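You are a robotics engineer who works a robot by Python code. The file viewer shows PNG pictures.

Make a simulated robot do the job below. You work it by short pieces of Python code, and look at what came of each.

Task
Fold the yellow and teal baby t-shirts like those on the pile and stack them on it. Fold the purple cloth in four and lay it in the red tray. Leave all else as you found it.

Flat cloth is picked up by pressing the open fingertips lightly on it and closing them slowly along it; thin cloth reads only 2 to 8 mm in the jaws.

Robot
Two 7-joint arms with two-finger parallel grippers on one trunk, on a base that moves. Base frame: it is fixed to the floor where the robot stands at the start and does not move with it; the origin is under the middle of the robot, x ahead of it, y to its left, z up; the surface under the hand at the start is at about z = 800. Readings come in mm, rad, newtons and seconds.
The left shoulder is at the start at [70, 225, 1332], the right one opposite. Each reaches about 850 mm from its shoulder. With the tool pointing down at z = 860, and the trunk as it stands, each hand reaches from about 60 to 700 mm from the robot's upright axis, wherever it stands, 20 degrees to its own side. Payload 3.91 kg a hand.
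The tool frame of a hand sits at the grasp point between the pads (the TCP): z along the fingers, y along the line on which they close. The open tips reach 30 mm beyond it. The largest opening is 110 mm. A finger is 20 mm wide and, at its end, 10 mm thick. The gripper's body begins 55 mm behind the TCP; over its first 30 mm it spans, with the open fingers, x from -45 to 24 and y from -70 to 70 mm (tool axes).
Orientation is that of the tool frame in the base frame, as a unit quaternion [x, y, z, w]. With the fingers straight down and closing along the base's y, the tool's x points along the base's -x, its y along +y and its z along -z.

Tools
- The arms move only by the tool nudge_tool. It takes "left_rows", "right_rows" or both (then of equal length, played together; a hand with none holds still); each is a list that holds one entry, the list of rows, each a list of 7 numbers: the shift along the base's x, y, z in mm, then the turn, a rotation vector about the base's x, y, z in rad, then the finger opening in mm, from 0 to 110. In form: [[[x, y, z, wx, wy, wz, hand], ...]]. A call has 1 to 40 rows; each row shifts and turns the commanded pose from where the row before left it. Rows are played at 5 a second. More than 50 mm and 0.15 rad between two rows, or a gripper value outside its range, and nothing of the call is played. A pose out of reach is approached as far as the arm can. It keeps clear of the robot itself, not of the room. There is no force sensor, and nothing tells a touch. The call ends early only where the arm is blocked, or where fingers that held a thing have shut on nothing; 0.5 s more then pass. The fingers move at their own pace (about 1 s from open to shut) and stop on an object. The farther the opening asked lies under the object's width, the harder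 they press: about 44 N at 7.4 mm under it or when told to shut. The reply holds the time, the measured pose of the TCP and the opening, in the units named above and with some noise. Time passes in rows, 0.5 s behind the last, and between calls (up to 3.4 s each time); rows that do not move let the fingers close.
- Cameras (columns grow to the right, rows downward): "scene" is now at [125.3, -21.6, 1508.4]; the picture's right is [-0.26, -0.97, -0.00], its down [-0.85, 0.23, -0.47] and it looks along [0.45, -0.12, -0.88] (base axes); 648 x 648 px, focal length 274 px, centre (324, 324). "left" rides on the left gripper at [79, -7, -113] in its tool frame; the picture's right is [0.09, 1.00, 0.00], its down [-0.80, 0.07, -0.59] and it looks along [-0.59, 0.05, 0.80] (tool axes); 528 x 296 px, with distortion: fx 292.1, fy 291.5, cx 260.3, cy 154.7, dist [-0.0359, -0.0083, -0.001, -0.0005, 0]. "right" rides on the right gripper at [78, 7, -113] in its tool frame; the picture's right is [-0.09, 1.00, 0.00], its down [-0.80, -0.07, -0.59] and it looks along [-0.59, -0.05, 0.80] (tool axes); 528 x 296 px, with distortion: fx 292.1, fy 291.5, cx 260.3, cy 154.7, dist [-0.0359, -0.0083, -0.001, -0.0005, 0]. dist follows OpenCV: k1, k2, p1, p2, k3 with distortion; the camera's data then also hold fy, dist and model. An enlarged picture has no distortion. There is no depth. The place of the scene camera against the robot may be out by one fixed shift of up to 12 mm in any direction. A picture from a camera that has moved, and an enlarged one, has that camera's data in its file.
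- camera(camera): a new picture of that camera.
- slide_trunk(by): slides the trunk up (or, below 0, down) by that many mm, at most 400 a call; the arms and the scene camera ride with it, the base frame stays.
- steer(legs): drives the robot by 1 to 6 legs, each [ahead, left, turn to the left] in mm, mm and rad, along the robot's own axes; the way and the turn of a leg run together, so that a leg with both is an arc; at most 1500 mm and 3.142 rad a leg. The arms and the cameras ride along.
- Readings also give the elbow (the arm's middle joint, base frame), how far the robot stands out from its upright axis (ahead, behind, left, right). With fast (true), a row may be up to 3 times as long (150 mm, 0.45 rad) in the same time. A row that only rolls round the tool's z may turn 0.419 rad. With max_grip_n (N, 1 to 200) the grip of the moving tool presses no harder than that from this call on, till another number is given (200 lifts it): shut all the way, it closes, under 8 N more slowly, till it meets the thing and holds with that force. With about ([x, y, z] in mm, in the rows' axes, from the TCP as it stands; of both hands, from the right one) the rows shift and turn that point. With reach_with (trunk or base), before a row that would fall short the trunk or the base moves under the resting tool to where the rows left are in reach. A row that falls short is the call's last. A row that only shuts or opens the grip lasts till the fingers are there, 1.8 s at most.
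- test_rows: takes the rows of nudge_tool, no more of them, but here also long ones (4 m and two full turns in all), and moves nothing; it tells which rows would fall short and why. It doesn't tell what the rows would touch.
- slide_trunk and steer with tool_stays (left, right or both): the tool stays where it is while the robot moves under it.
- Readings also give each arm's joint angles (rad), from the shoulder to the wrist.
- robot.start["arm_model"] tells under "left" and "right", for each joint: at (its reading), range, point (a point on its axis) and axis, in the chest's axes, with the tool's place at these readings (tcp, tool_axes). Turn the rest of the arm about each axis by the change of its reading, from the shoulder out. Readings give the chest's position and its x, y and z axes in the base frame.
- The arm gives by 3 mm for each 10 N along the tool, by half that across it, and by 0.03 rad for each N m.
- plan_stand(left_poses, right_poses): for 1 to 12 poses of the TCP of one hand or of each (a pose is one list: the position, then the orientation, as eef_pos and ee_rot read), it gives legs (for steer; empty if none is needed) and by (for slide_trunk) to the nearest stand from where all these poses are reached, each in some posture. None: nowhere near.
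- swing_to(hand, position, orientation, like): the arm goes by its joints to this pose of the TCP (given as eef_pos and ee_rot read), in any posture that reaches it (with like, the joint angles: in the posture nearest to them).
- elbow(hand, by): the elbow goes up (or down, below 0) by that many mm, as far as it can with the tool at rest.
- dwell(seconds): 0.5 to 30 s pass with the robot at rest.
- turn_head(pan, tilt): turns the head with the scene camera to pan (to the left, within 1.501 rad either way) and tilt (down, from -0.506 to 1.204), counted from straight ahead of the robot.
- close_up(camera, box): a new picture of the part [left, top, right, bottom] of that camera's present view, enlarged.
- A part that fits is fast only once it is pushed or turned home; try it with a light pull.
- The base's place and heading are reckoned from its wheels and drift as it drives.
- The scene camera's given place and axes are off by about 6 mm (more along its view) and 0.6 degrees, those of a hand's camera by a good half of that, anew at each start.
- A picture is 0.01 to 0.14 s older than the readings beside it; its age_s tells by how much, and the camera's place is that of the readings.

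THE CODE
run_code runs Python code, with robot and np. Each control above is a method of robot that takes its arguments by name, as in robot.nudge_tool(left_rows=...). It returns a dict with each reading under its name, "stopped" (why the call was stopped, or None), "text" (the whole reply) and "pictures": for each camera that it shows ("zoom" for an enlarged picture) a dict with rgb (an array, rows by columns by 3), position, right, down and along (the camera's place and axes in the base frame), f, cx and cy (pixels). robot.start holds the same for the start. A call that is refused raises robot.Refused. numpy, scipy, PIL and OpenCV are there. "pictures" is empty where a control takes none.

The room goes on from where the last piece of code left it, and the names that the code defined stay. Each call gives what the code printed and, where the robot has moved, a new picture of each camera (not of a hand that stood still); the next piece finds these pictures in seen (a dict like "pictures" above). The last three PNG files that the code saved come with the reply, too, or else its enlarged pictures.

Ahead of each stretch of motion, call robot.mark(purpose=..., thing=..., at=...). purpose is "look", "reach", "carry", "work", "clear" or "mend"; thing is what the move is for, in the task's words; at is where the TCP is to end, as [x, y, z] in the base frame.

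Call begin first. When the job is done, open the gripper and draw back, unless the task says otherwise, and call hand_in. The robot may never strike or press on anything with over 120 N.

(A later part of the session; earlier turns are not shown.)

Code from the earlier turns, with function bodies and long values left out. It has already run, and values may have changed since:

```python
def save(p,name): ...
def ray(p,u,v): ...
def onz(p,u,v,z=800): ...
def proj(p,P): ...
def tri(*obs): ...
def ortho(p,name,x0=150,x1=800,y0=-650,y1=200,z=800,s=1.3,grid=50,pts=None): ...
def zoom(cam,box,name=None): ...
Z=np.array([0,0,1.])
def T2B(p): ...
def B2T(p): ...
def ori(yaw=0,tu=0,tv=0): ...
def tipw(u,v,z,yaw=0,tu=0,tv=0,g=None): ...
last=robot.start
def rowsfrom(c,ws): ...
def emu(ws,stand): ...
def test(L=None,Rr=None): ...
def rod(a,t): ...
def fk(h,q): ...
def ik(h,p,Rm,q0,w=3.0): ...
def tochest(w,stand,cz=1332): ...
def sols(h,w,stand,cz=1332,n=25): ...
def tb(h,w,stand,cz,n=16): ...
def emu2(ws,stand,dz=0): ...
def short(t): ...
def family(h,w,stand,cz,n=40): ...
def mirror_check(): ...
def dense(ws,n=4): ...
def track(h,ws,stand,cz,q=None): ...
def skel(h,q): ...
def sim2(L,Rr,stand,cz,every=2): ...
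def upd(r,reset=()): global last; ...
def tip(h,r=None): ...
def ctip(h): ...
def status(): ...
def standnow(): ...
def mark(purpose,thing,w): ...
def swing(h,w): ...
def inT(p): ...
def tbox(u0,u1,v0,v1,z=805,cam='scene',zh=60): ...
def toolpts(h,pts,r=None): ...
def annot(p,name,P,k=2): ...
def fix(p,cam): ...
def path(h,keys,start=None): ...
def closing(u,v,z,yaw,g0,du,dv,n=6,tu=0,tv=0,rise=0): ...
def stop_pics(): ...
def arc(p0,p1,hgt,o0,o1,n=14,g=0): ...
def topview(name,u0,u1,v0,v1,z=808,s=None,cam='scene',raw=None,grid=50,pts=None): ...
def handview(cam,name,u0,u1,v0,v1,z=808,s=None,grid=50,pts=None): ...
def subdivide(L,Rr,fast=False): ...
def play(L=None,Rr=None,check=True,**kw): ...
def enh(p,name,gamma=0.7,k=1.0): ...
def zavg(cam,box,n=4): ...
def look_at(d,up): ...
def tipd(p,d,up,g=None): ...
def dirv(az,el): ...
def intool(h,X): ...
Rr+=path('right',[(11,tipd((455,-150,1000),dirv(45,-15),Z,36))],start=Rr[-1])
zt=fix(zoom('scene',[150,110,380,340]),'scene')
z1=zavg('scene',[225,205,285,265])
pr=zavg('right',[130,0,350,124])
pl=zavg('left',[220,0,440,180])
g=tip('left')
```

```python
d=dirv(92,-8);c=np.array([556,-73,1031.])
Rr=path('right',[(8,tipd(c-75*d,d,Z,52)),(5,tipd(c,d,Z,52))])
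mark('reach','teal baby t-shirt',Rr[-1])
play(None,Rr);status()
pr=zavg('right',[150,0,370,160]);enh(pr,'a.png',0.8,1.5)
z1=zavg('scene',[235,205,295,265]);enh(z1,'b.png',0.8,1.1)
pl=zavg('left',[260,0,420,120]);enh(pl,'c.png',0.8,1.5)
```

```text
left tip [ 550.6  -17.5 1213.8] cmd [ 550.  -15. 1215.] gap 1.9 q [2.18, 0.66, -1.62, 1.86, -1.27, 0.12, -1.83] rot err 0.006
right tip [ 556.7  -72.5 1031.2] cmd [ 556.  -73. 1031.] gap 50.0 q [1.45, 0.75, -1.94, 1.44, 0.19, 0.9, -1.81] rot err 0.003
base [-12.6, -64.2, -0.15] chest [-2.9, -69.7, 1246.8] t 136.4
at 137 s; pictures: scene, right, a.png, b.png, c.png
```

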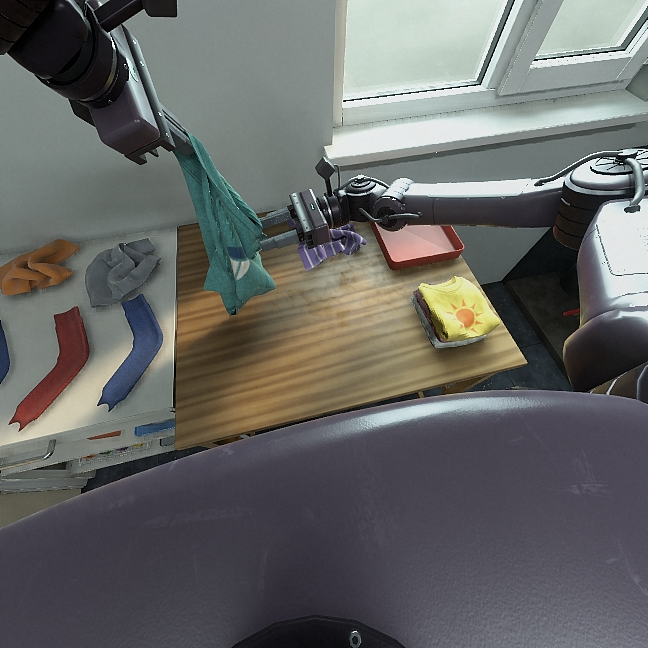

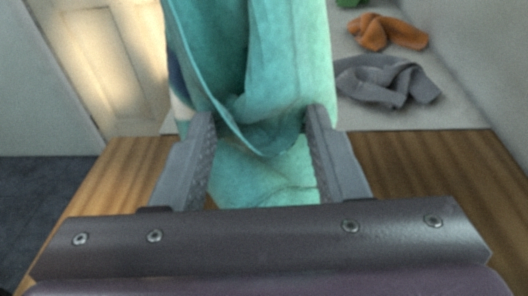

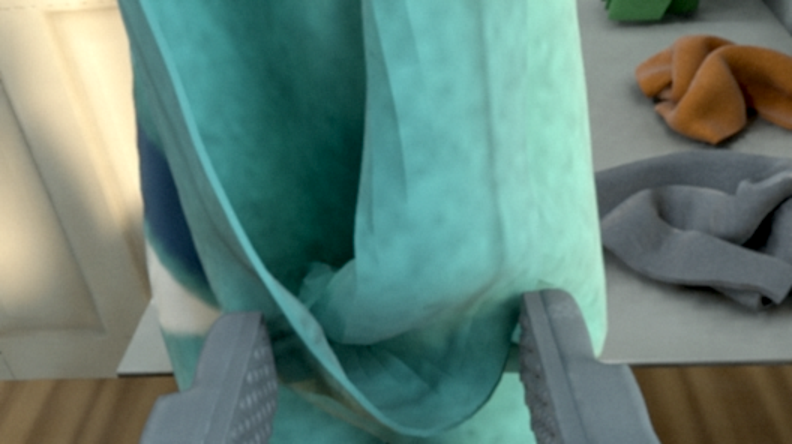

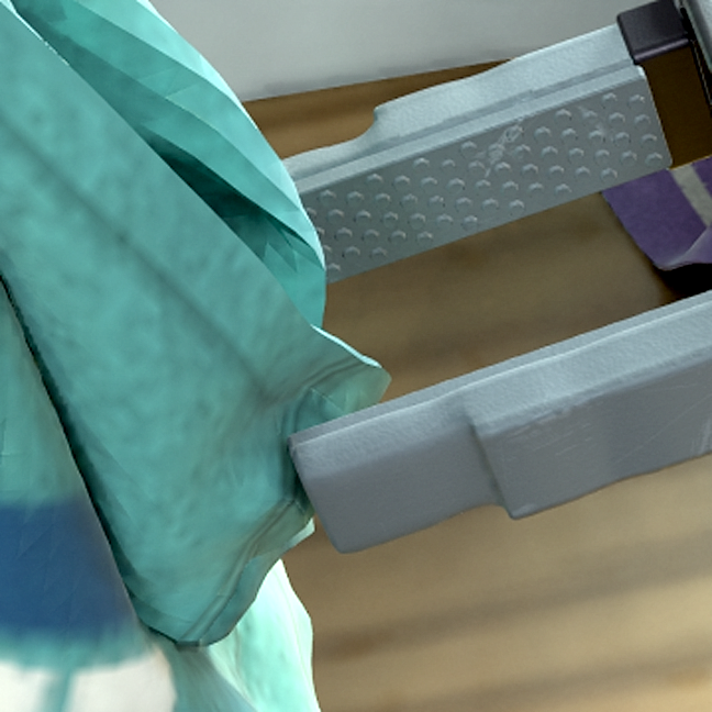

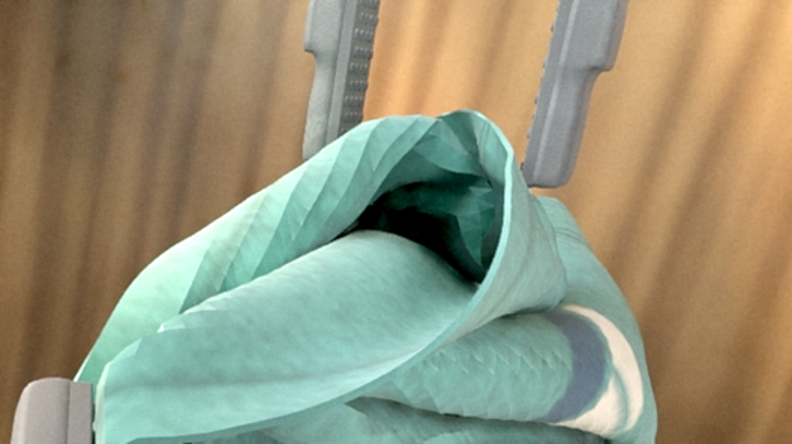

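```python
Rr=[tipd(c+d*2+[0,0,1],d,Z,g) for g in [42,32,22,12,0,0,0]]
play(None,Rr);print(last['right_finger_gap'])
assert last['right_finger_gap']>1
L=path('left',[(7,tipw(565,10,1208,90,26,-10,g=0)),(8,tipw(590,32,1185,90,24,-8,g=0))])
Rr=path('right',[(7,tipw(567,-140,1110,265,22,50,g=0)),(8,tipw(590,-153,1185,270,24,8,g=0))])
print([round(np.linalg.norm(B2T(a[0]+30*a[1].apply([0,0,1]))-B2T(b[0]+30*b[1].apply([0,0,1])))) for a,b in zip(L,Rr)])
print(short(test(L,Rr)))
```

```text
4.4
[192, 188, 184, 181, 180, 180, 179, 177, 174, 173, 174, 175, 178, 182, 185]
every row is in reach
at 145 s; pictures: scene, right
```

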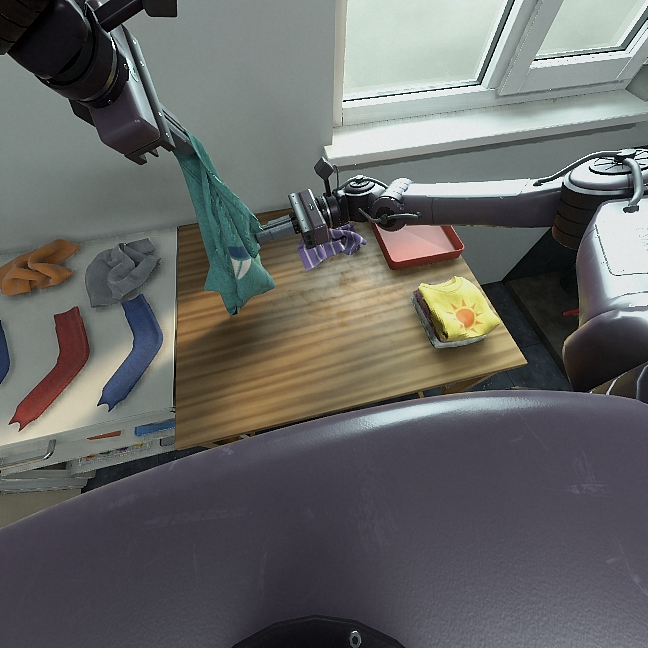

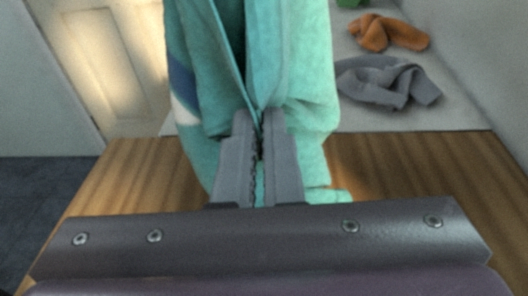

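```python
L=path('left',[(7,tipw(565,12,1208,90,26,-18,g=0)),(8,tipw(590,33,1185,90,24,-16,g=0))])
Rr=path('right',[(7,tipw(567,-142,1110,265,22,55,g=0)),(8,tipw(590,-154,1185,270,24,16,g=0))])
def handpts(w): return w[0]+w[1].apply([(79,0,-113),(40,0,-100),(0,0,30),(0,0,-20),(0,0,-70),(0,50,-70),(0,-50,-70),(0,0,-130)])
def clear2(L,Rr): return [round(np.linalg.norm(handpts(a)[:,None]-handpts(b)[None],axis=2).min()) for a,b in zip(L,Rr)]
print(clear2(L,Rr));assert min(clear2(L,Rr))>85
mark('work','teal baby t-shirt',Rr[-1])
play(L,Rr);status()
zt=fix(zoom('scene',[150,90,400,340]),'scene');enh(zt,'a.png',0.8,1.3)
```

```text
[191, 188, 185, 182, 182, 183, 183, 180, 178, 171, 158, 145, 134, 123, 112]
left tip [ 591.    31.6 1183.6] cmd [ 590.   33. 1185.] gap 1.9 q [2.18, 0.66, -1.78, 1.65, -1.23, 0.28, -2.04] rot err 0.006
right tip [ 590.2 -153.9 1184.6] cmd [ 590. -154. 1185.] gap 4.1 q [2.44, 0.53, -2.14, 1.69, -0.92, 0.44, -1.87] rot err 0.002
base [-12.6, -64.2, -0.15] chest [-2.9, -68.9, 1247.8] t 148.9
at 150 s; pictures: scene, right, left, a.png
```

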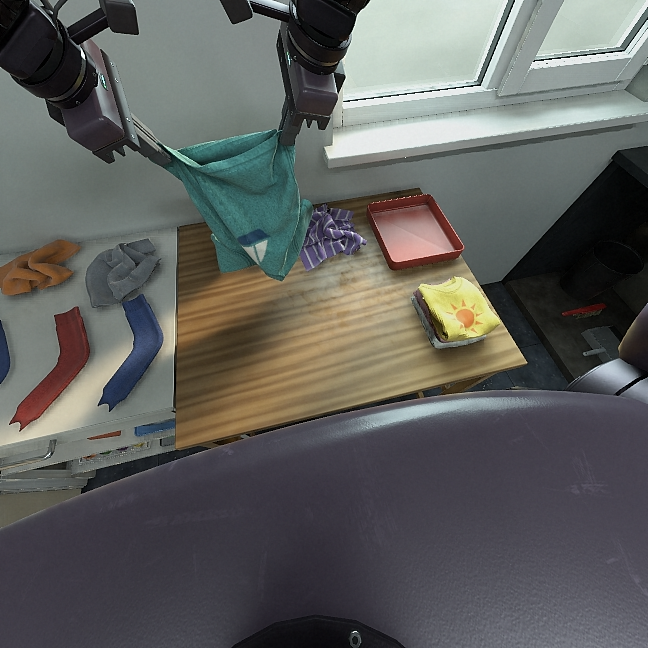

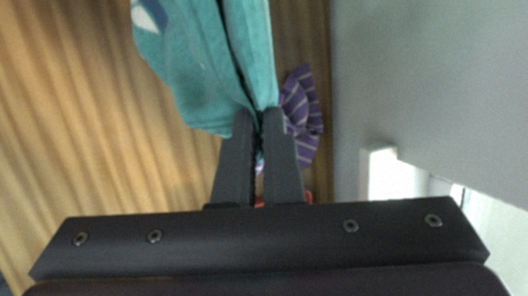

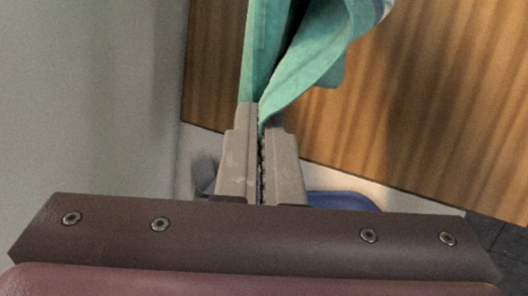

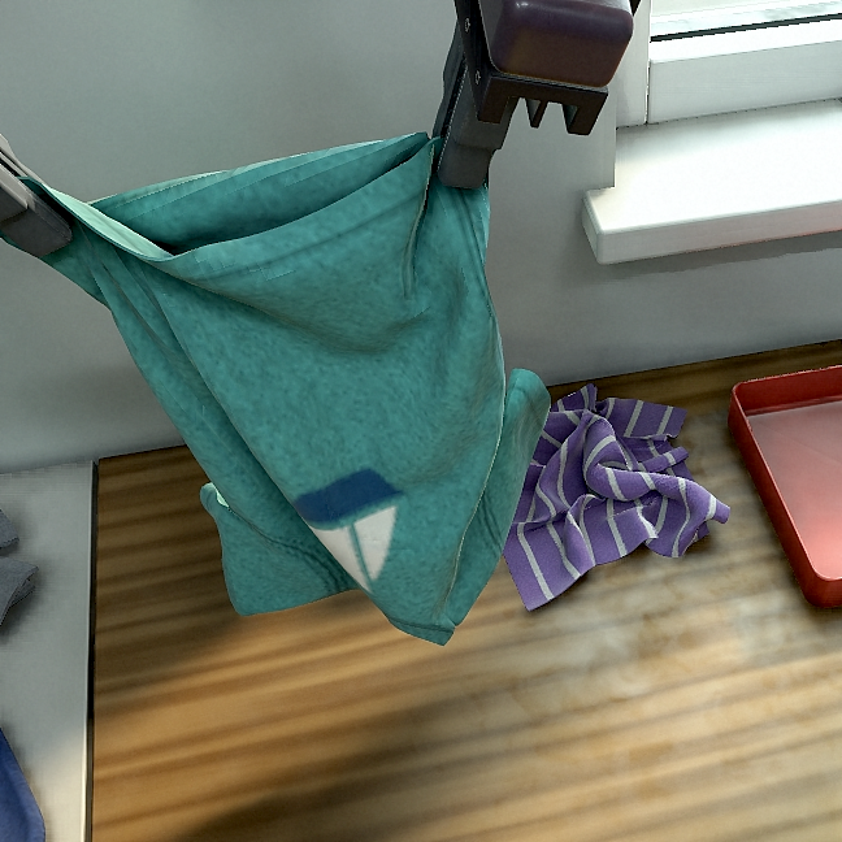

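```python
L=path('left',[(4,tipw(590,43,1185,90,24,-12,g=0))]);Rr=path('right',[(4,tipw(590,-164,1185,270,24,12,g=0))])
play(L,Rr);status()
zt=fix(zoom('scene',[130,90,380,340]),'scene');enh(zt,'a.png',0.8,1.3)
pl=zavg('left',[170,0,370,160]);enh(pl,'b.png',0.8,1.3)
pr=zavg('right',[160,0,360,160]);enh(pr,'c.png',0.8,1.3)
```

```text
left tip [ 591.6   41.2 1183.7] cmd [ 590.   43. 1185.] gap 1.9 q [2.24, 0.63, -1.84, 1.64, -1.24, 0.29, -2.04] rot err 0.005
right tip [ 590.7 -163.5 1185.1] cmd [ 590. -164. 1185.] gap 4.1 q [2.48, 0.48, -2.19, 1.67, -0.95, 0.46, -1.88] rot err 0.008
base [-12.6, -64.2, -0.15] chest [-2.9, -68.7, 1247.1] t 151.4
at 153 s; pictures: scene, right, left, a.png, b.png, c.png
```

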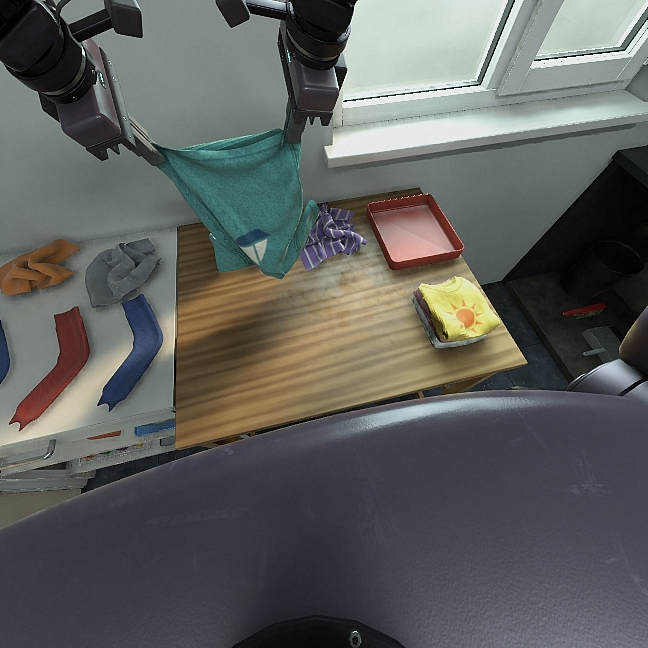

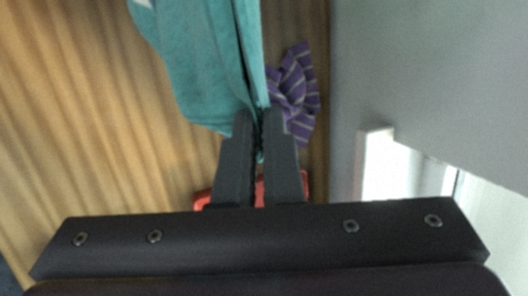

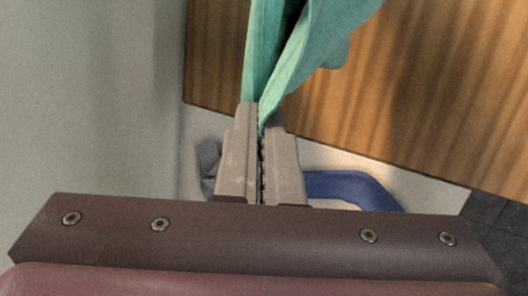

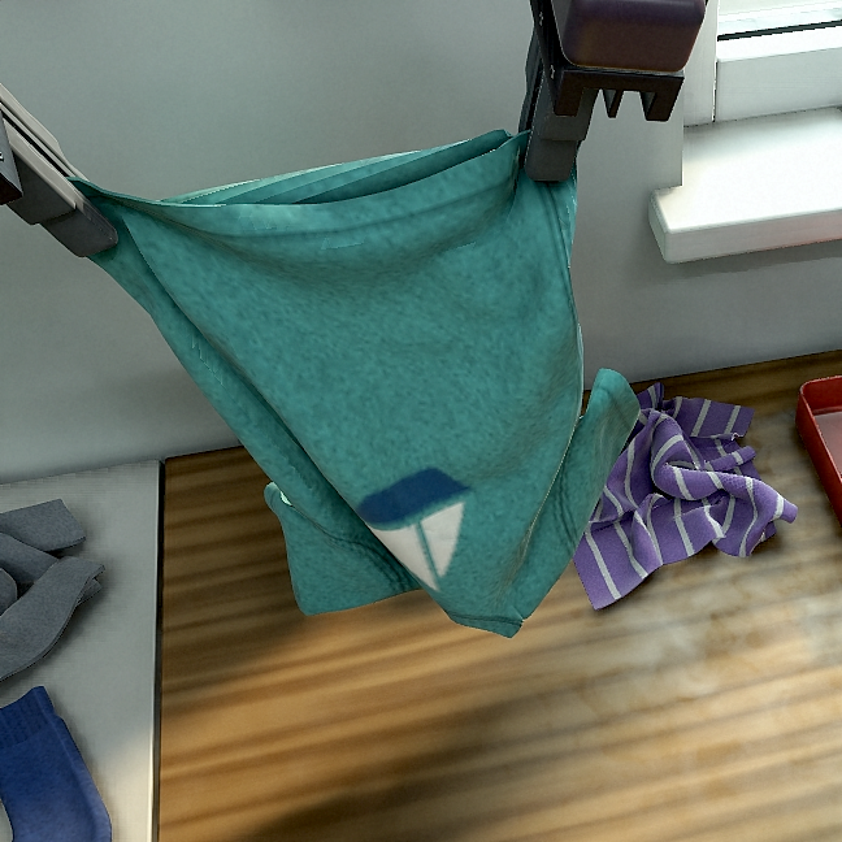

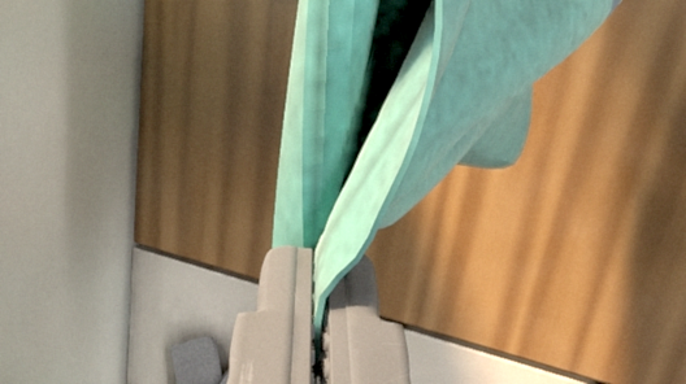

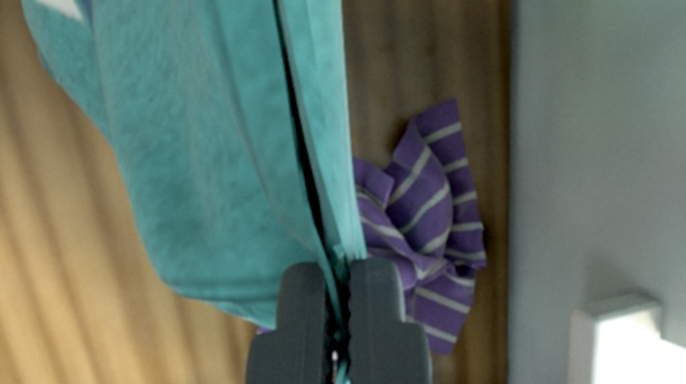

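```python
v0=-45;hw=107
def pair(keys):
    L=path('left',[(n,tipw(u,v0+hw,z,90,tu,-tv,g=0)) for n,u,z,tu,tv in keys])
    Rr=path('right',[(n,tipw(u,v0-hw,z,270,tu,tv,g=0)) for n,u,z,tu,tv in keys]);return L,Rr
for tue in (30,22,15):
    L,Rr=pair([(5,690,1150,32,12),(3,665,1095,30,12),(8,420,850,tue+4,12),(6,305,816,tue,12)])
    print(tue,short(test(L,Rr)))
```

```text
30 every row is in reach
22 every row is in reach
15 every row is in reach
at 153 s; pictures: scene
```

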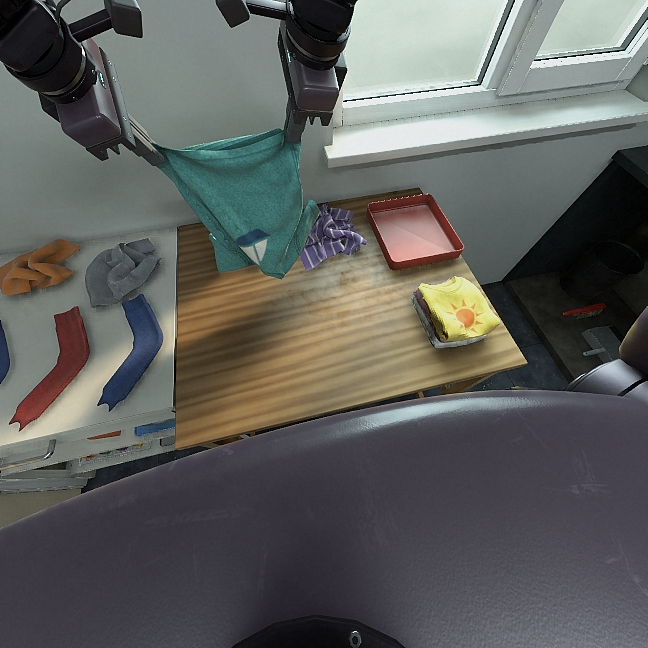

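```python
v0=-35
L,Rr=pair([(5,675,1160,32,12),(3,655,1100,30,12),(9,420,855,32,12),(6,300,818,30,12)])
mark('work','teal baby t-shirt',L[-1])
play(L,Rr);status()
topview('a.png',230,700,-280,200,z=806,raw='b.png')
```

```text
left tip [300.9  69.5 816.4] cmd [300.  72. 818.] gap 1.9 q [1.28, 1.1, -2.51, 2.42, 0.37, -0.98, -3.04] rot err 0.006
right tip [ 300.1 -141.5  818.5] cmd [ 300. -142.  818.] gap 4.1 q [1.44, 0.57, -2.37, 2.36, -0.48, -1.17, -1.92] rot err 0.006
base [-12.6, -64.2, -0.15] chest [-4.6, -68.5, 1246.9] t 158.1
at 158 s; pictures: scene, right, left, b.png, a.png
```

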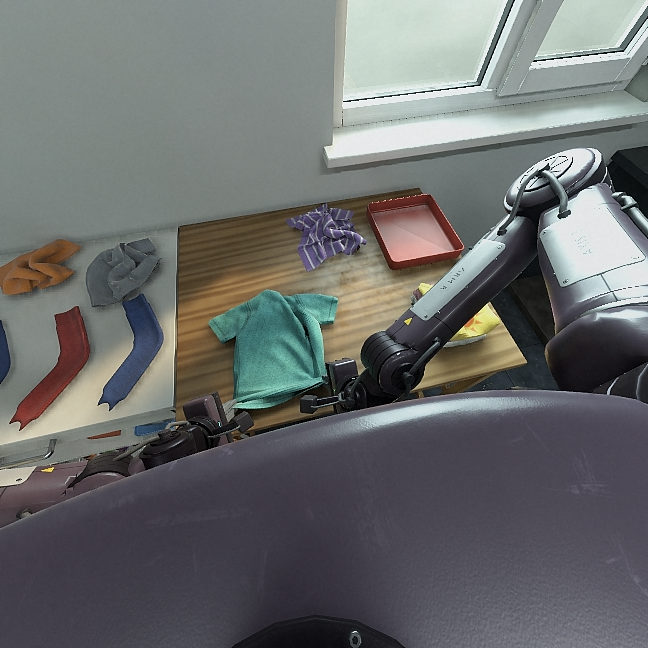

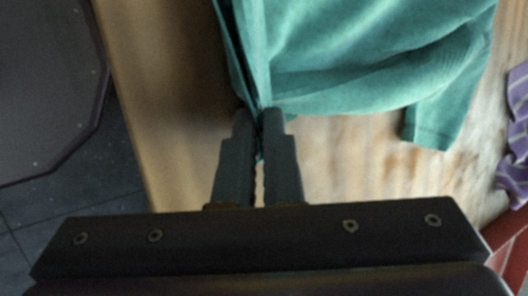

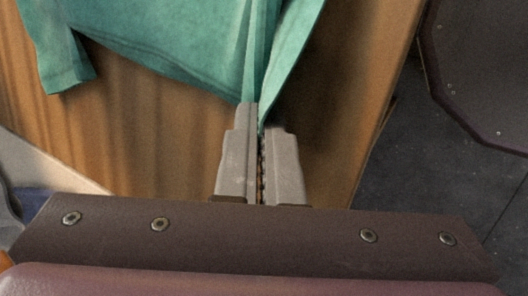

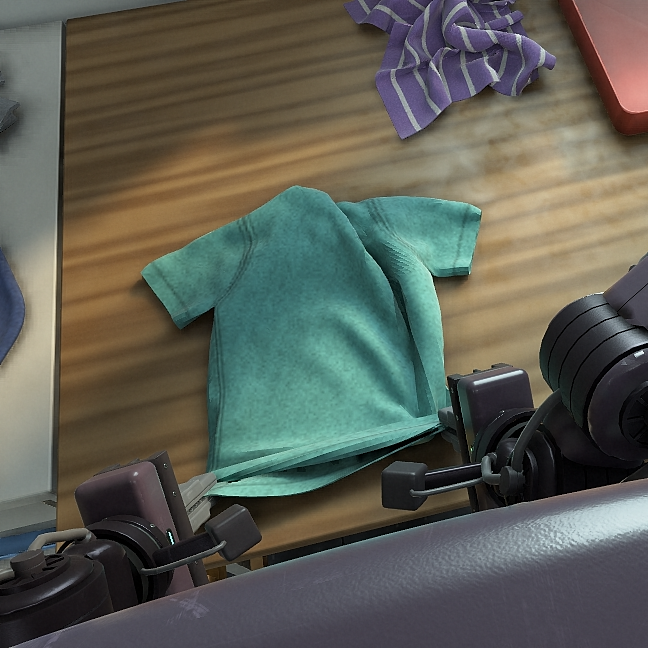

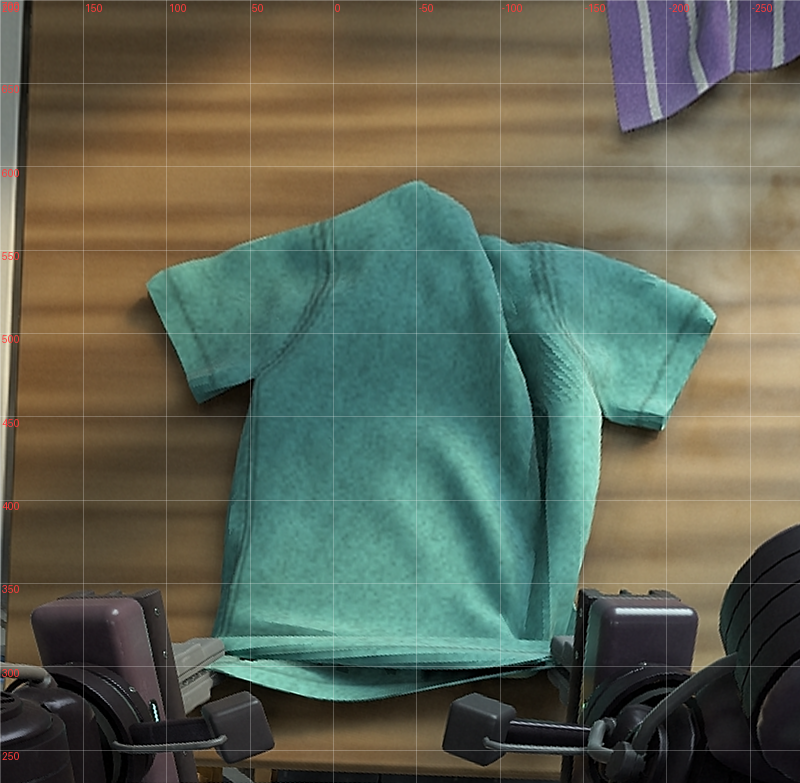

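```python
L=path('left',[(2,tipw(297,70,811,92,26,-12,g=0)),(3,tipw(290,70,814,94,20,-10,g=22)),(5,tipw(256,70,812,98,8,-8,g=24)),(3,tipw(262,80,860,105,5,-5,g=24)),(9,tipw(500,65,860,175,0,0,g=20))])
Rr=path('right',[(2,tipw(297,-141,811,268,26,12,g=0)),(3,tipw(290,-141,814,266,20,10,g=22)),(5,tipw(256,-141,812,262,8,8,g=24)),(3,tipw(262,-150,860,255,5,5,g=24)),(9,tipw(500,-180,860,185,0,0,g=20))])
print(min(clear2(L,Rr)))
mark('clear','teal baby t-shirt',L[12])
play(L[:13],Rr[:13]);
mark('reach','teal baby t-shirt',L[-1])
play(L[13:],Rr[13:]);status()
topview('a.png',230,700,-280,200,z=806,raw='b.png')
```

```text
96
left tip [500.4  63.2 858.1] cmd [500.  65. 860.] gap 22.2 q [1.57, 0.52, -1.88, 1.56, -1.26, -0.0, -0.61] rot err 0.005
right tip [ 499.5 -179.8  859.8] cmd [ 500. -180.  860.] gap 22.2 q [1.59, 0.45, -1.9, 1.54, -1.24, 0.02, -0.57] rot err 0.002
base [-12.6, -64.2, -0.15] chest [-2.7, -69.2, 1248.8] t 163.8
at 164 s; pictures: scene, right, left, b.png, a.png
```

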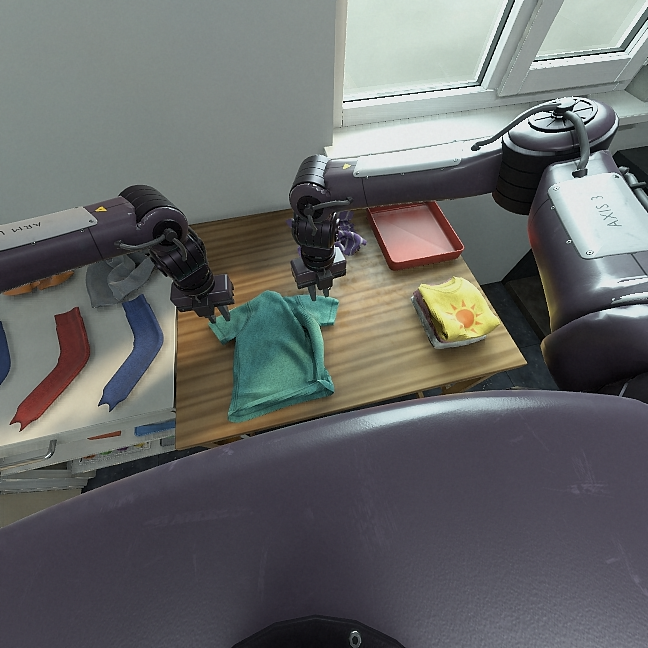

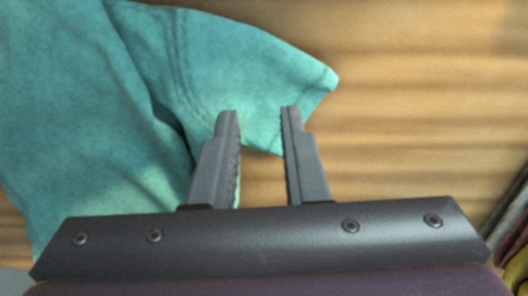

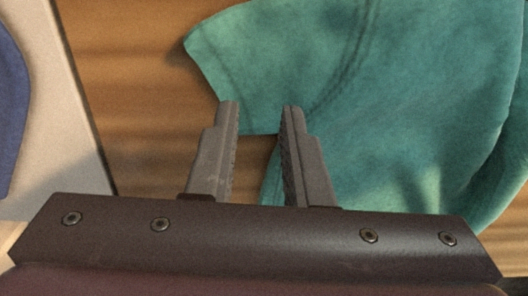

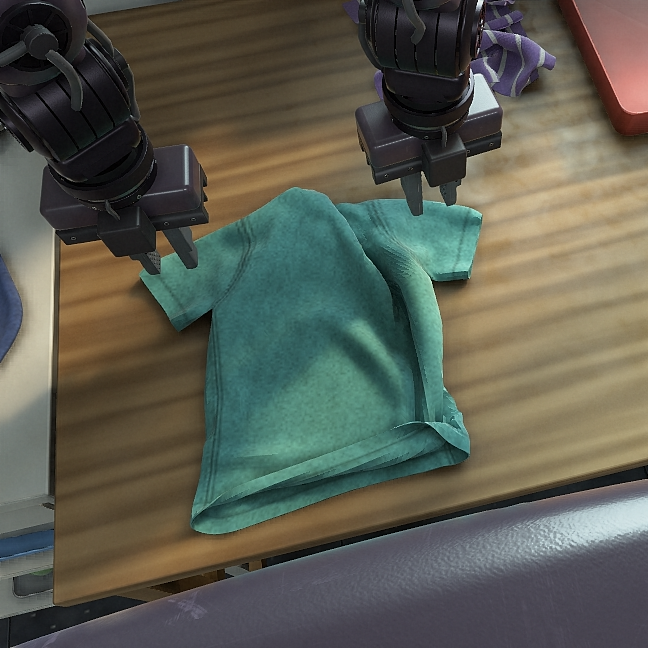

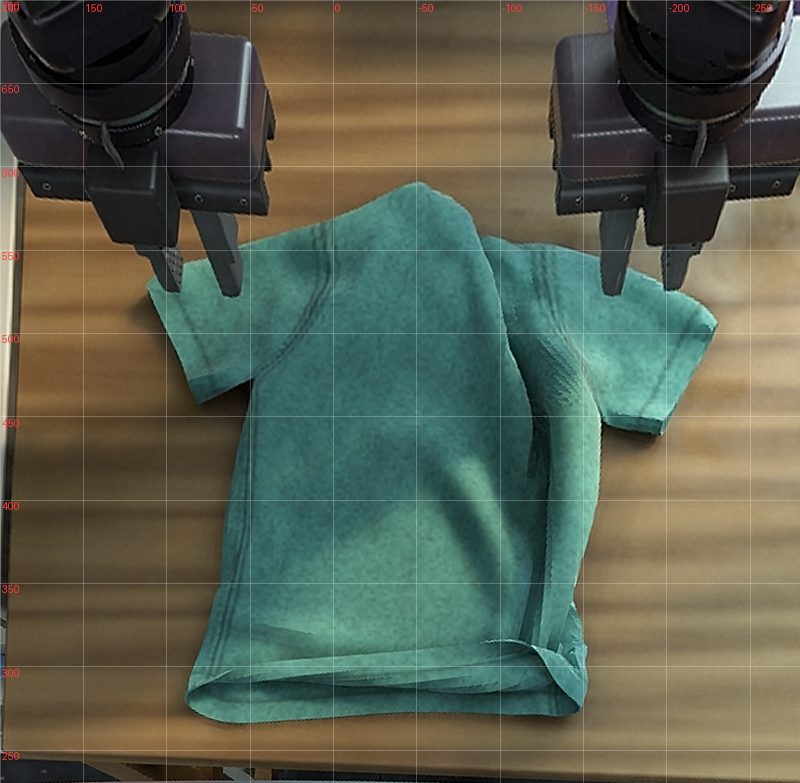

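```python
L=path('left',[(4,tipw(527,52,815,180,0,0,g=20)),(2,tipw(527,52,801.5,180,0,0,g=20))]);L+=path('left',[(7,tipw(527,78,801.5,180,0,0,g=20))],start=L[-1])
Rr=path('right',[(4,tipw(522,-165,815,180,0,0,g=20)),(2,tipw(522,-165,801.5,180,0,0,g=20))]);Rr+=path('right',[(7,tipw(527,-199,801.5,180,0,0,g=20))],start=Rr[-1])
mark('work','teal baby t-shirt',Rr[-1])
play(L,Rr);status()
topview('a.png',230,700,-280,200,z=806,raw='b.png')
```

```text
left tip [528.   74.1 802.5] cmd [527.   78.  801.5] gap 20.0 q [1.46, 0.47, -1.91, 1.35, -1.16, -0.01, -0.67] rot err 0.009
right tip [ 526.6 -197.3  802.9] cmd [ 527.  -199.   801.5] gap 19.2 q [1.48, 0.4, -1.95, 1.33, -1.15, 0.01, -0.64] rot err 0.008
base [-12.6, -64.2, -0.15] chest [-3.6, -69.3, 1248.8] t 166.9
at 167 s; pictures: scene, right, left, b.png, a.png
```

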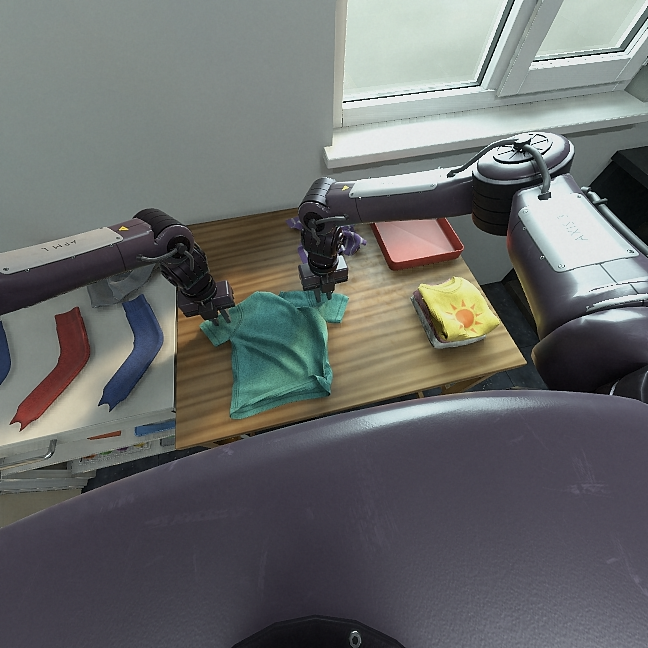

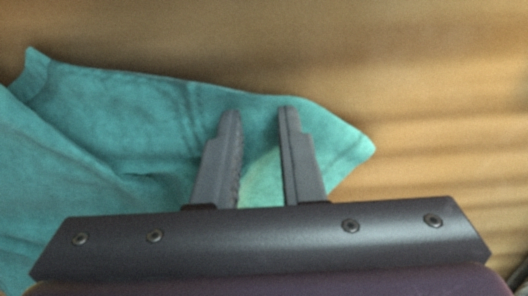

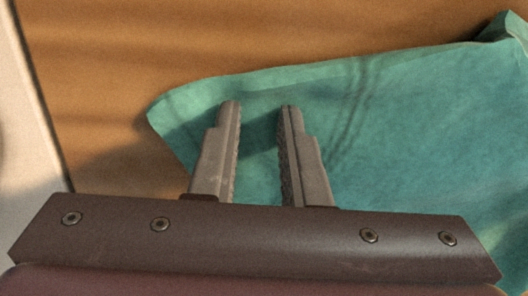

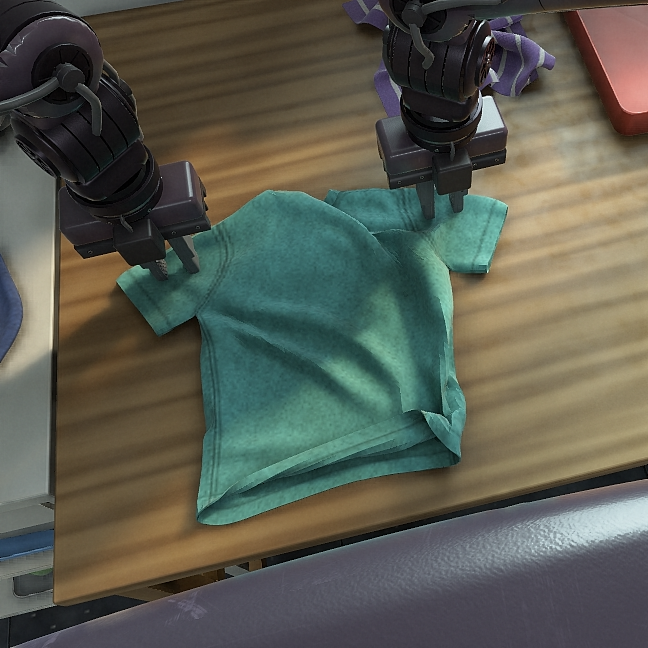

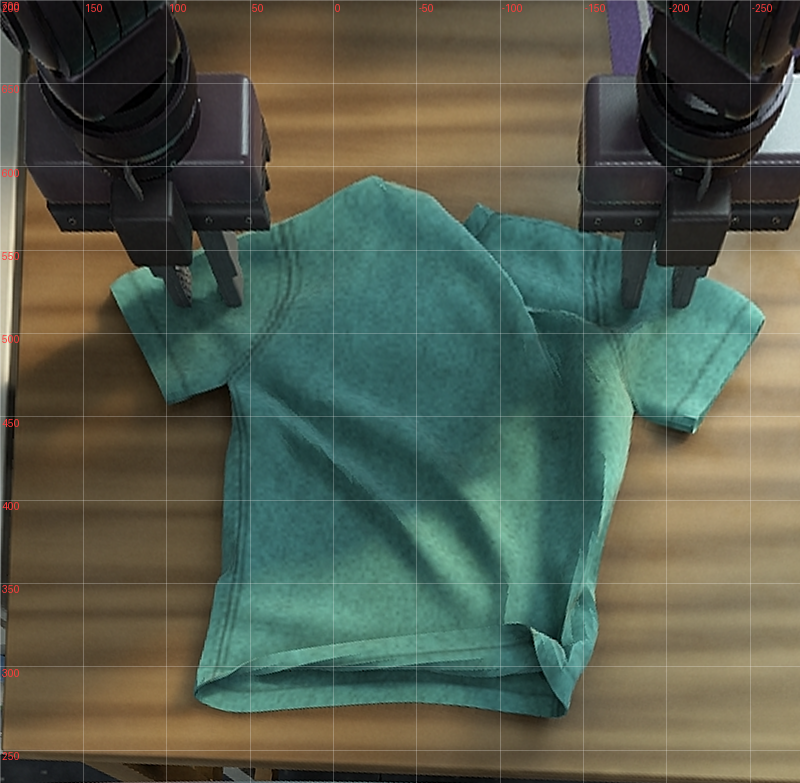

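```python
L=path('left',[(6,tipw(527,92,801,188,0,0,g=20))]);Rr=path('right',[(6,tipw(532,-214,801,170,0,0,g=20))])
play(L,Rr);status()
topview('a.png',230,700,-280,200,z=806)
zs=zavg('scene',[235,270,335,345]);enh(zs,'b.png',0.8,1.4)
```

```text
left tip [528.3  88.6 802.6] cmd [527.  92. 801.] gap 20.0 q [1.44, 0.51, -1.88, 1.36, -1.17, -0.03, -0.56] rot err 0.010
right tip [ 531.9 -213.1  802.9] cmd [ 532. -214.  801.] gap 19.2 q [1.46, 0.44, -1.92, 1.32, -1.16, -0.0, -0.51] rot err 0.005
base [-12.6, -64.2, -0.15] chest [-3.6, -69.1, 1248.8] t 168.9
at 169 s; pictures: scene, right, left, a.png, b.png
```

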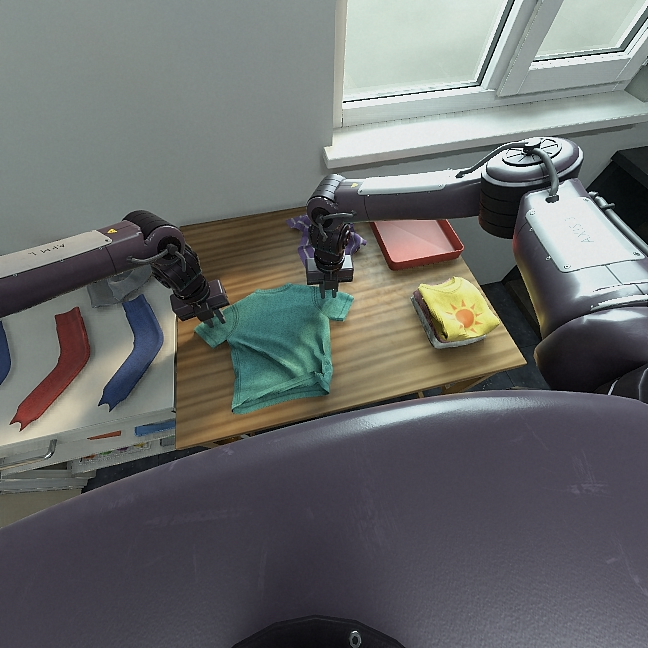

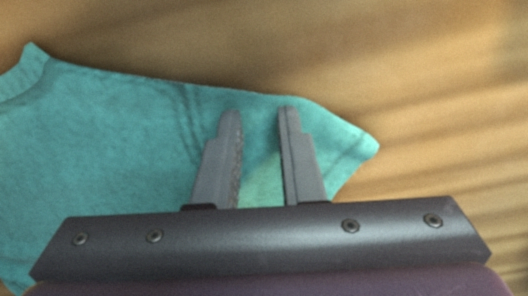

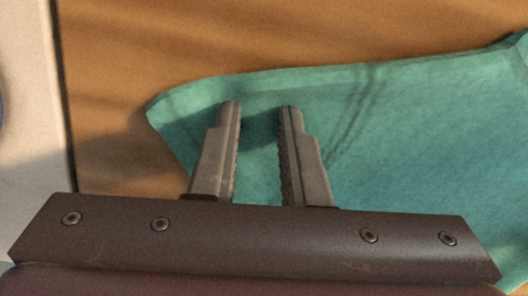

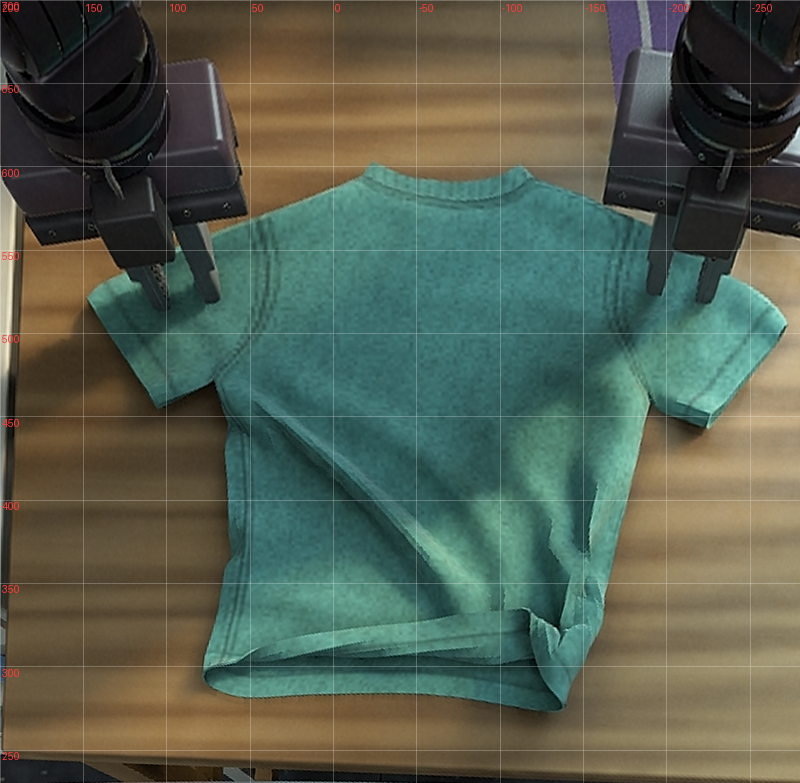

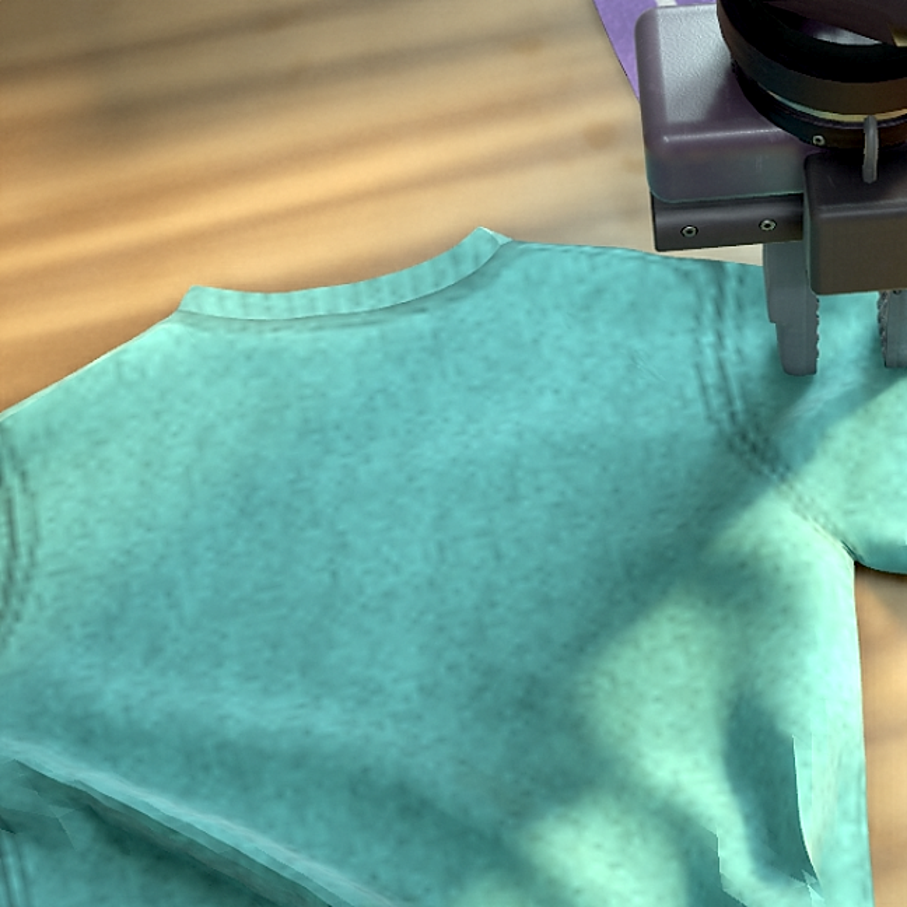

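```python
zs=zavg('scene',[290,350,344,404]);enh(zs,'a.png',0.8,1.4)
zs2=zavg('scene',[222,365,302,425]);enh(zs2,'b.png',0.8,1.4)
```

```text
at 169 s; pictures: a.png, b.png
```

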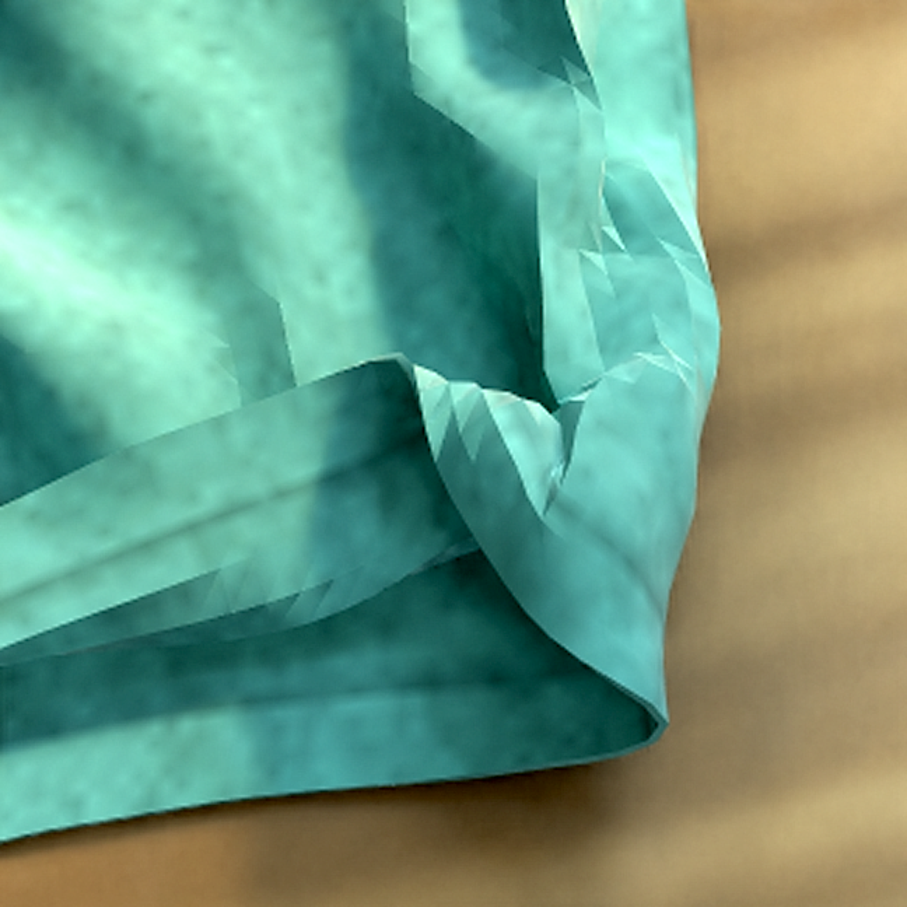

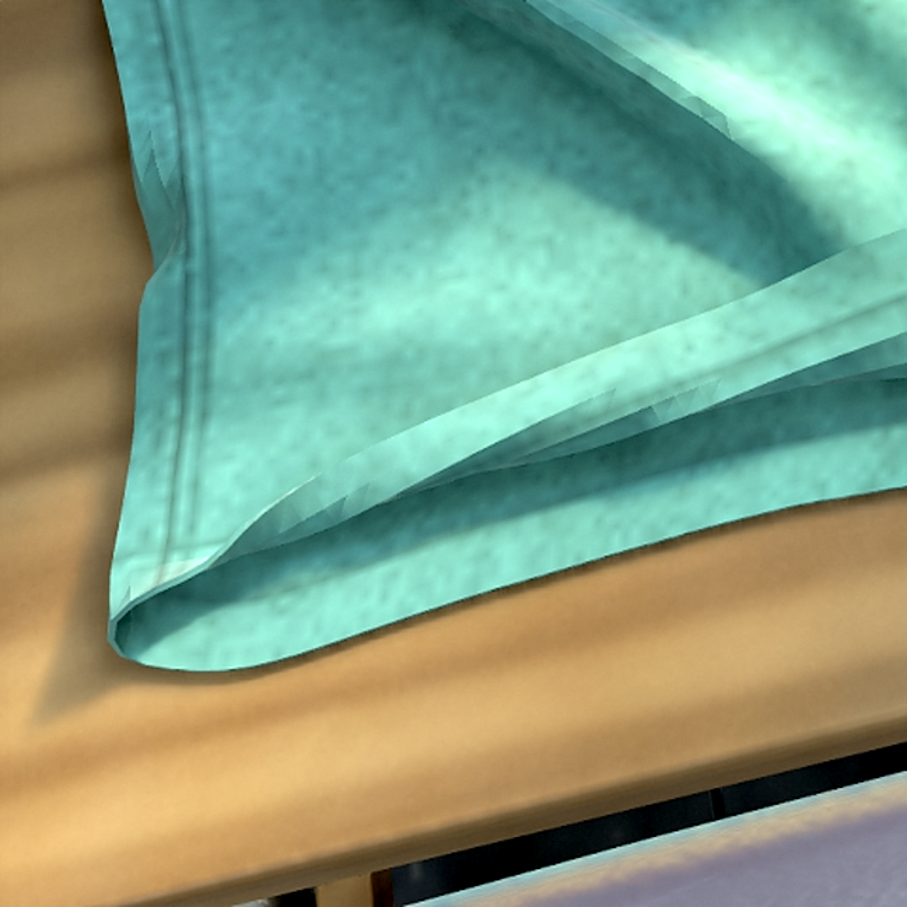

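```python
L=path('left',[(4,tipw(547,91,801.5,188,0,0,g=20))]);Rr=path('right',[(4,tipw(552,-213,801.5,170,0,0,g=20))])
L+=path('left',[(3,tipw(540,91,850,195,0,0,g=24)),(10,tipw(300,62,862,270,24,-5,g=36))],start=L[-1])
Rr+=path('right',[(3,tipw(545,-213,850,165,0,0,g=24)),(10,tipw(285,-130,862,90,24,5,g=36))],start=Rr[-1])
play(L[:4],Rr[:4])
mark('reach','teal baby t-shirt',Rr[-1])
play(L[4:],Rr[4:]);status()
topview('a.png',230,700,-280,200,z=806)
pl=zavg('left',[100,0,430,185]);enh(pl,'b.png',0.8,1.7)
pr=zavg('right',[100,0,430,185]);enh(pr,'c.png',0.8,1.7)
```

```text
left tip [300.7  60.5 860.2] cmd [300.  62. 862.] gap 35.1 q [1.24, 0.82, -1.86, 2.49, -1.33, -0.98, 1.6] rot err 0.004
right tip [ 285.  -129.1  862.8] cmd [ 285. -130.  862.] gap 36.3 q [1.5, 0.22, -2.06, 2.4, -1.47, -0.8, 2.24] rot err 0.003
base [-12.6, -64.2, -0.15] chest [-4.2, -67.9, 1247.2] t 173.2
at 173 s; pictures: scene, right, left, a.png, b.png, c.png
```

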